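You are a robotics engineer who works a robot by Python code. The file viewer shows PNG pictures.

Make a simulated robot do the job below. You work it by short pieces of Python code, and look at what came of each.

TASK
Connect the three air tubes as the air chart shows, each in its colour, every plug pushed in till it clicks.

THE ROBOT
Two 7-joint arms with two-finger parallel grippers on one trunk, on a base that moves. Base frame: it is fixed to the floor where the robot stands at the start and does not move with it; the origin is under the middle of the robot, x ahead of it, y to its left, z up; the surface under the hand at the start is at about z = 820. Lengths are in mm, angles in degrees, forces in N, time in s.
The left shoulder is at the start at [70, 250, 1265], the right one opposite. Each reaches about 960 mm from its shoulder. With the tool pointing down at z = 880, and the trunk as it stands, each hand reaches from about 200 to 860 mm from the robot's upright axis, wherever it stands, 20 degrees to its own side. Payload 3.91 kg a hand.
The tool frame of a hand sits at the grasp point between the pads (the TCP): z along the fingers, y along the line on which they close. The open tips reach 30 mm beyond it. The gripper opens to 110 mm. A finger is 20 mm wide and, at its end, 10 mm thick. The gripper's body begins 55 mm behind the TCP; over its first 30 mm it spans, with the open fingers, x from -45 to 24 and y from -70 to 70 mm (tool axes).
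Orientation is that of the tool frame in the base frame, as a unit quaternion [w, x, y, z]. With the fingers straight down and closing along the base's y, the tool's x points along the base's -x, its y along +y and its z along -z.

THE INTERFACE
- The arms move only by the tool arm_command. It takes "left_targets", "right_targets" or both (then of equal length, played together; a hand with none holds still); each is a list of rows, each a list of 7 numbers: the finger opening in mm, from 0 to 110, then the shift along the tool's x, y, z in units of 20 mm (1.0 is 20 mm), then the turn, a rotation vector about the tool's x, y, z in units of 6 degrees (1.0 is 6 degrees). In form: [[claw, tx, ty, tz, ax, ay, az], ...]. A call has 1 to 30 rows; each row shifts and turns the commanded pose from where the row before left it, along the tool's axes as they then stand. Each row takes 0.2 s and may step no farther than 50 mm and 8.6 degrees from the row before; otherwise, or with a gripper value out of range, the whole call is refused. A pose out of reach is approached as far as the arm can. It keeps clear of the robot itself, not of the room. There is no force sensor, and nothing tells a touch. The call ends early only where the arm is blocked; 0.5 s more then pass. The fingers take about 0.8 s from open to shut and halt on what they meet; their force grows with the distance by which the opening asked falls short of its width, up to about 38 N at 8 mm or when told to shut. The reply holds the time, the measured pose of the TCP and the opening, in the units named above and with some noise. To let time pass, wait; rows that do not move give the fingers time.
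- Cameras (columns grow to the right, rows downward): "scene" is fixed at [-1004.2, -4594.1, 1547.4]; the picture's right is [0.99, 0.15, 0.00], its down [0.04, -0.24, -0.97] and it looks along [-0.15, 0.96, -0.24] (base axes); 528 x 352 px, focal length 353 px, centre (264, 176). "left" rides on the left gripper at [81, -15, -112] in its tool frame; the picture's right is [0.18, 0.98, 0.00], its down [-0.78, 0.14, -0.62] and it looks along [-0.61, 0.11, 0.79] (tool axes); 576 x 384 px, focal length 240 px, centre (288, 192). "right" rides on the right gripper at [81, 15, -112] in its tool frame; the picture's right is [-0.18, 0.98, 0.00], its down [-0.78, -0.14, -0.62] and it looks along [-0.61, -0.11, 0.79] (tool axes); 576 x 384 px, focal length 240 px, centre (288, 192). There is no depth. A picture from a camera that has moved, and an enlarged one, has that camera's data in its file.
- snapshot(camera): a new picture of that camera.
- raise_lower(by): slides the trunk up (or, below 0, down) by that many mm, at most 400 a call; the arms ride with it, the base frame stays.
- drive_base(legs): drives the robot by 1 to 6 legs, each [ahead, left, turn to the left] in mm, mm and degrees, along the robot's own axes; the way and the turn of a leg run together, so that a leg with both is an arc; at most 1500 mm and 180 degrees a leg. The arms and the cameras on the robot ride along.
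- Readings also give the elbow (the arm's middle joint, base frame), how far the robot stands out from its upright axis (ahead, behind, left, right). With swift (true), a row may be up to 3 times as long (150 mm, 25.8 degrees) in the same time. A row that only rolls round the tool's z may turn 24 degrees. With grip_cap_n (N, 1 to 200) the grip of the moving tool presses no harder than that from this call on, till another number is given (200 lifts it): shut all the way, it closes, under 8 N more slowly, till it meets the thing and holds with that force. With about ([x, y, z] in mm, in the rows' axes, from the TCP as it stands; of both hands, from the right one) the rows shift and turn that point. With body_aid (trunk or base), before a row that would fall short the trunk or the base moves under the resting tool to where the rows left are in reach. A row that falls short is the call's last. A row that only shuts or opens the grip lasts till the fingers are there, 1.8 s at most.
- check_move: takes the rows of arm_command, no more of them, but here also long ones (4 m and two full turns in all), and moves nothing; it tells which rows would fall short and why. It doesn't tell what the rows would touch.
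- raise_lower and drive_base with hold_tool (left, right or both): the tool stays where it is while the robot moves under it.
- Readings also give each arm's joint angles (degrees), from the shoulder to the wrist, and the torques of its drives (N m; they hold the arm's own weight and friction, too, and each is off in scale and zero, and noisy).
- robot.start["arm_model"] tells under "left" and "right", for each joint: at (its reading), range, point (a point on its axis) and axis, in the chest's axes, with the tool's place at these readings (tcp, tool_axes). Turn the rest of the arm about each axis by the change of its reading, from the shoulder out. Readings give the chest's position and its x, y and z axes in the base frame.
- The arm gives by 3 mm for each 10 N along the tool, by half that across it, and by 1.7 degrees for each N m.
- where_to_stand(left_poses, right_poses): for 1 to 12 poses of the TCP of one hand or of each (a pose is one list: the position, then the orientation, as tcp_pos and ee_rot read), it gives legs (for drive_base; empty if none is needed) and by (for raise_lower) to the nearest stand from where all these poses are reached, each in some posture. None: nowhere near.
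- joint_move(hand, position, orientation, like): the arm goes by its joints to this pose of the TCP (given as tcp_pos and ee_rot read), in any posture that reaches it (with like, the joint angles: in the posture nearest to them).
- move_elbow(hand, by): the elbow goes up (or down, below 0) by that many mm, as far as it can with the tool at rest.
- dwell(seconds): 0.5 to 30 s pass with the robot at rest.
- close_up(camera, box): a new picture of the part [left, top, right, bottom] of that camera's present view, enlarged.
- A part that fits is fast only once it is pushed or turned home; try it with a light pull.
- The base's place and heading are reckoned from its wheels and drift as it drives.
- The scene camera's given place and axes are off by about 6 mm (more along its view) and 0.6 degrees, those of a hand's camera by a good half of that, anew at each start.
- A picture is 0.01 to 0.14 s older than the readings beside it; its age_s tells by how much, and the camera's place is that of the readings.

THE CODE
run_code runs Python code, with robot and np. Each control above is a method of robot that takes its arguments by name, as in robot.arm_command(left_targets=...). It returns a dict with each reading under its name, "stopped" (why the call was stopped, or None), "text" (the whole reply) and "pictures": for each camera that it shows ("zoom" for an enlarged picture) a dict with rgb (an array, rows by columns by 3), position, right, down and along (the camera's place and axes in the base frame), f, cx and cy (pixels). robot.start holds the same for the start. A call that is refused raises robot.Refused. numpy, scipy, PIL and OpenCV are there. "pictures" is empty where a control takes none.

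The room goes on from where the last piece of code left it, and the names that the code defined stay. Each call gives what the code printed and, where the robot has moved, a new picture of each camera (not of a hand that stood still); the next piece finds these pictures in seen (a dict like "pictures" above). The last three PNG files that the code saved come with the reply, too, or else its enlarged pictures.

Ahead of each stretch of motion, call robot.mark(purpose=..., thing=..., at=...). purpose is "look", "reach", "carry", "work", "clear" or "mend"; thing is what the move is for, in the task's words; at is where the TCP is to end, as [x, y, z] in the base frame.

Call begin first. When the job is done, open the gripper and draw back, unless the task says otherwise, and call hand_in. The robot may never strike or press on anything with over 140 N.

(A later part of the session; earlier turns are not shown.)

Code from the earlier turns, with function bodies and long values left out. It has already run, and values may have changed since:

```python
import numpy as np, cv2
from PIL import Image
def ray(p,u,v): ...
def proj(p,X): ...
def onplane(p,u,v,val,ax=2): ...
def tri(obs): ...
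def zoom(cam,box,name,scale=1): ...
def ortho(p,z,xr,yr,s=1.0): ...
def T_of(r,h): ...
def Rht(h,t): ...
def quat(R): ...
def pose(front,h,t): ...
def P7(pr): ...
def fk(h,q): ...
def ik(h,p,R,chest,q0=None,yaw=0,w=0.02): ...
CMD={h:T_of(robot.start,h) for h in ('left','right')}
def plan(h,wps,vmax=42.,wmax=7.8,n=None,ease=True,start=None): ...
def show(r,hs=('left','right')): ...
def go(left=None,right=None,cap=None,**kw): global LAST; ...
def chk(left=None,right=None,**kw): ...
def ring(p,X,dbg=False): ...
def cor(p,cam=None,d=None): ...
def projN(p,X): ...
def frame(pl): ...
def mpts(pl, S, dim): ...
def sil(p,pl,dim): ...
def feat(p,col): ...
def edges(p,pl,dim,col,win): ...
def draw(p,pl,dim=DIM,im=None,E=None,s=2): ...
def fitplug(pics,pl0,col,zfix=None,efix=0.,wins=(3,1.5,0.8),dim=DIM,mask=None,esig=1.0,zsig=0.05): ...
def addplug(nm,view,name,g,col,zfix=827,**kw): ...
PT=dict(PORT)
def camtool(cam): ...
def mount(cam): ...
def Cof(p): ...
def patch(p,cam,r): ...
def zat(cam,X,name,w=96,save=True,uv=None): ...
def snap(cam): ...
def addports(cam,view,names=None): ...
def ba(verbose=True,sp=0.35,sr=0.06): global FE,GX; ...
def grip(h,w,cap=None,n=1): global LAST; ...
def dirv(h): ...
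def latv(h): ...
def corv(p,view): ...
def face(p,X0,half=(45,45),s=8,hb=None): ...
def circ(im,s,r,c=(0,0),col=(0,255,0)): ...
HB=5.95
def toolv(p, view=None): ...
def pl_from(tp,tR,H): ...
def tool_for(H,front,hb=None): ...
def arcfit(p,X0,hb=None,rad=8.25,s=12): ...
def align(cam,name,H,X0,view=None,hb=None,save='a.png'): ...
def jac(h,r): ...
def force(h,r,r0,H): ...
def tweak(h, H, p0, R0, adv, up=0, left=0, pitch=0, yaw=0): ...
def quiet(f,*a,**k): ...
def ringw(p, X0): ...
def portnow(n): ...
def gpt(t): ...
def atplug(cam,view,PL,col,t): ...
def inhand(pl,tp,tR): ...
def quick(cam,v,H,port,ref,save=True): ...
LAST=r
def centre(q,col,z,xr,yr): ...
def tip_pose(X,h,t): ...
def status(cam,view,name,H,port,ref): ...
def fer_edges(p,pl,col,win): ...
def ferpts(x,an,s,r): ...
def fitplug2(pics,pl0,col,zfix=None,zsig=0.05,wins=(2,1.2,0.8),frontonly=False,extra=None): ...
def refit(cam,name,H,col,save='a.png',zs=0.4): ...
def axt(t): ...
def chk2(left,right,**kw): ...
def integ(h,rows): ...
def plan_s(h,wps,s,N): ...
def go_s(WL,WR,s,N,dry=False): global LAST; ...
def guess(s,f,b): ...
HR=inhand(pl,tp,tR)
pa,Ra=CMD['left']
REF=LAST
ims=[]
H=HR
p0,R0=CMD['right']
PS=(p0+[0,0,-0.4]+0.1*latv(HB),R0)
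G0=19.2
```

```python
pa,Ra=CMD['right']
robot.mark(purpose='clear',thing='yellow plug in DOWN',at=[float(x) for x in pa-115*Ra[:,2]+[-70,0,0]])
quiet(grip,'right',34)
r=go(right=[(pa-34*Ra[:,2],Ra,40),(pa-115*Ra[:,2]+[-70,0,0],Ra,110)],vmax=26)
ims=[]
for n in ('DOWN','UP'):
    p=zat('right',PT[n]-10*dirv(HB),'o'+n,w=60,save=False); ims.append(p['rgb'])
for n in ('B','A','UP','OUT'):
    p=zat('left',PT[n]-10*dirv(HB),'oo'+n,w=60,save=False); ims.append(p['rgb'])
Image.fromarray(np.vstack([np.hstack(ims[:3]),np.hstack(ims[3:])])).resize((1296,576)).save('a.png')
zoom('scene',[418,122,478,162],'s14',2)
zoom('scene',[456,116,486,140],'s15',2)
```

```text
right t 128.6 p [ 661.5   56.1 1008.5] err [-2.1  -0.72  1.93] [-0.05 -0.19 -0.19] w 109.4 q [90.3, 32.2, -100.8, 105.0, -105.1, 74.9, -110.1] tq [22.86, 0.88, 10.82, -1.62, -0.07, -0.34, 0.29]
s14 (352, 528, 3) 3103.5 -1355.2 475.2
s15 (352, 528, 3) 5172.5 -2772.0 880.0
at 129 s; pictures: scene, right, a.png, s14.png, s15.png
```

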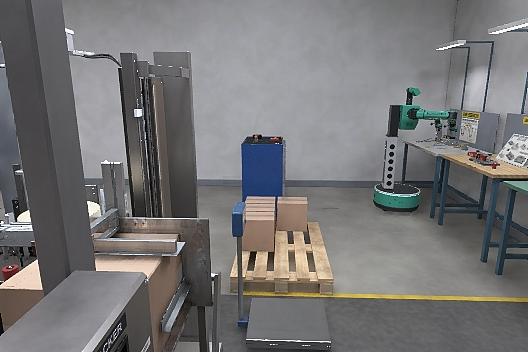

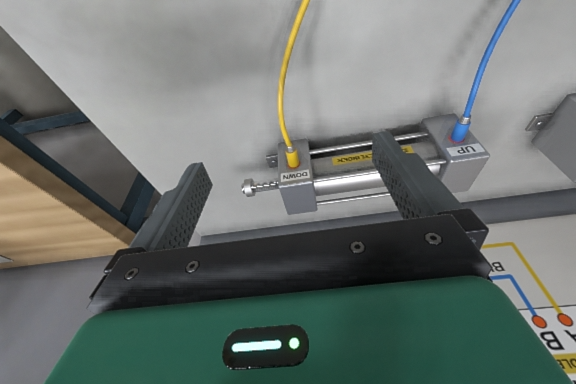

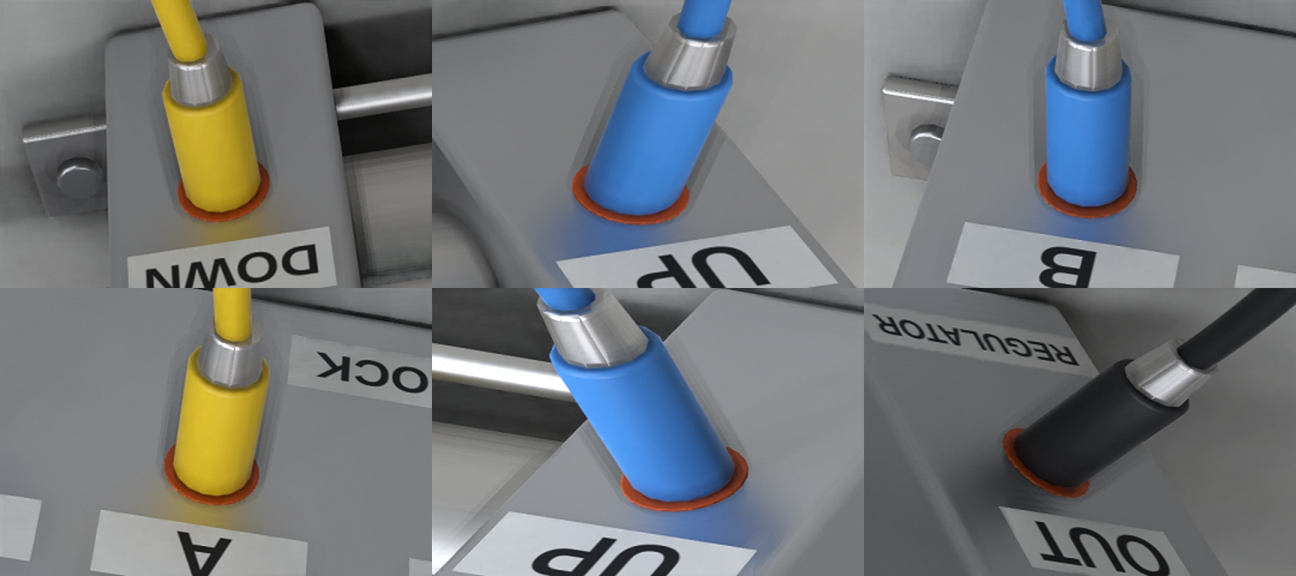

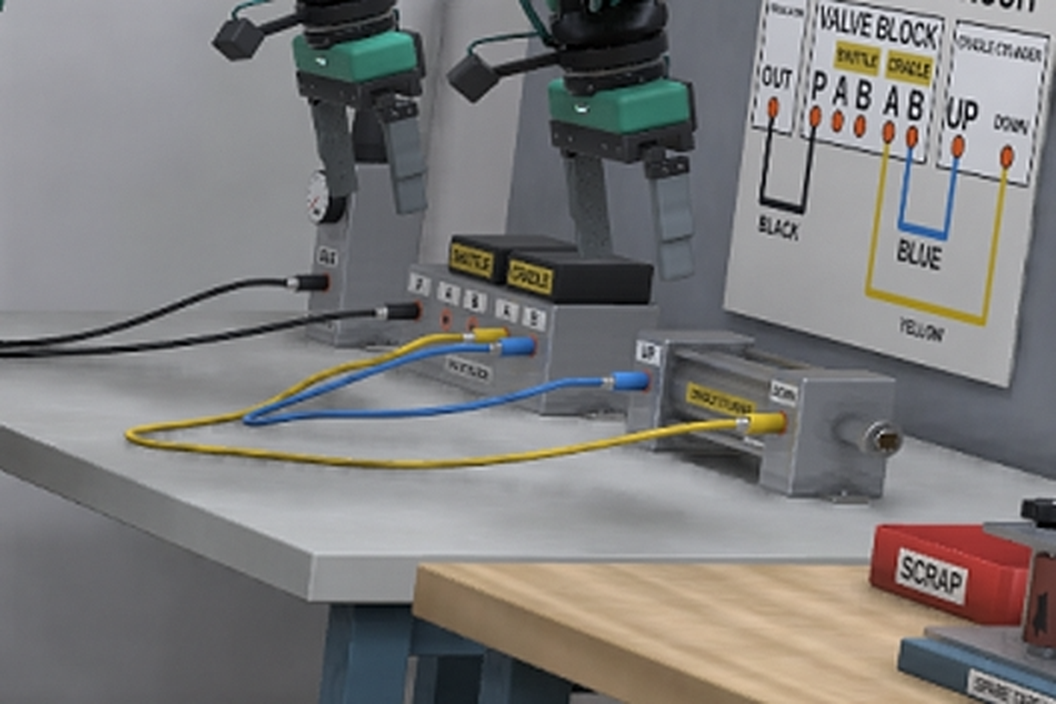

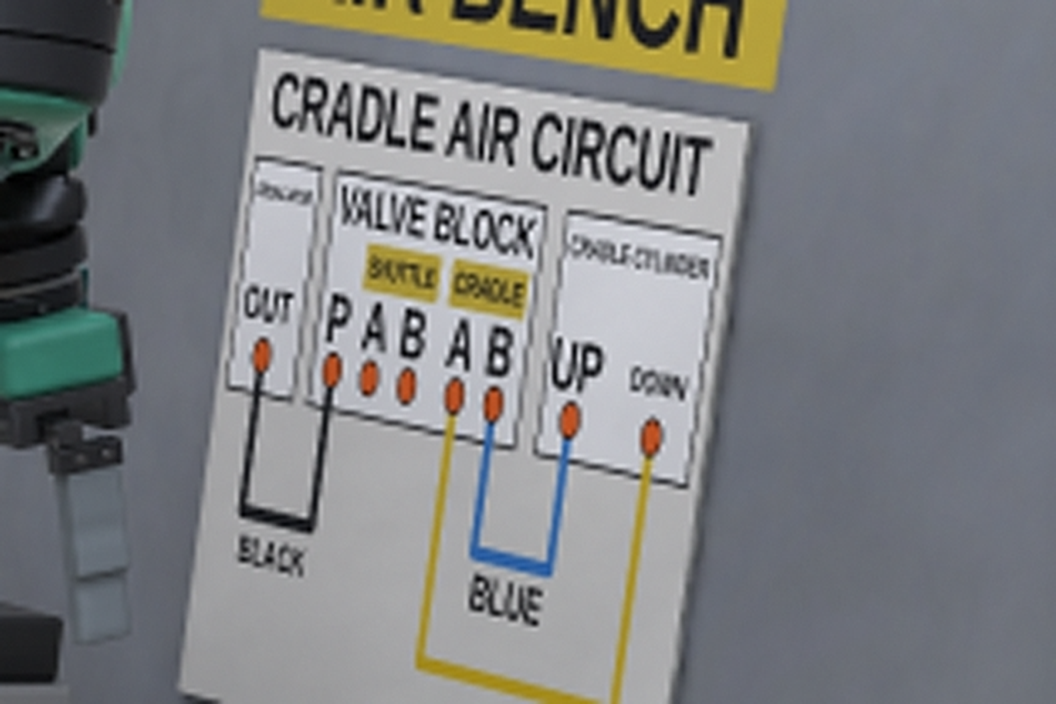

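Request:
hand_in()

```text
Handed in.
```

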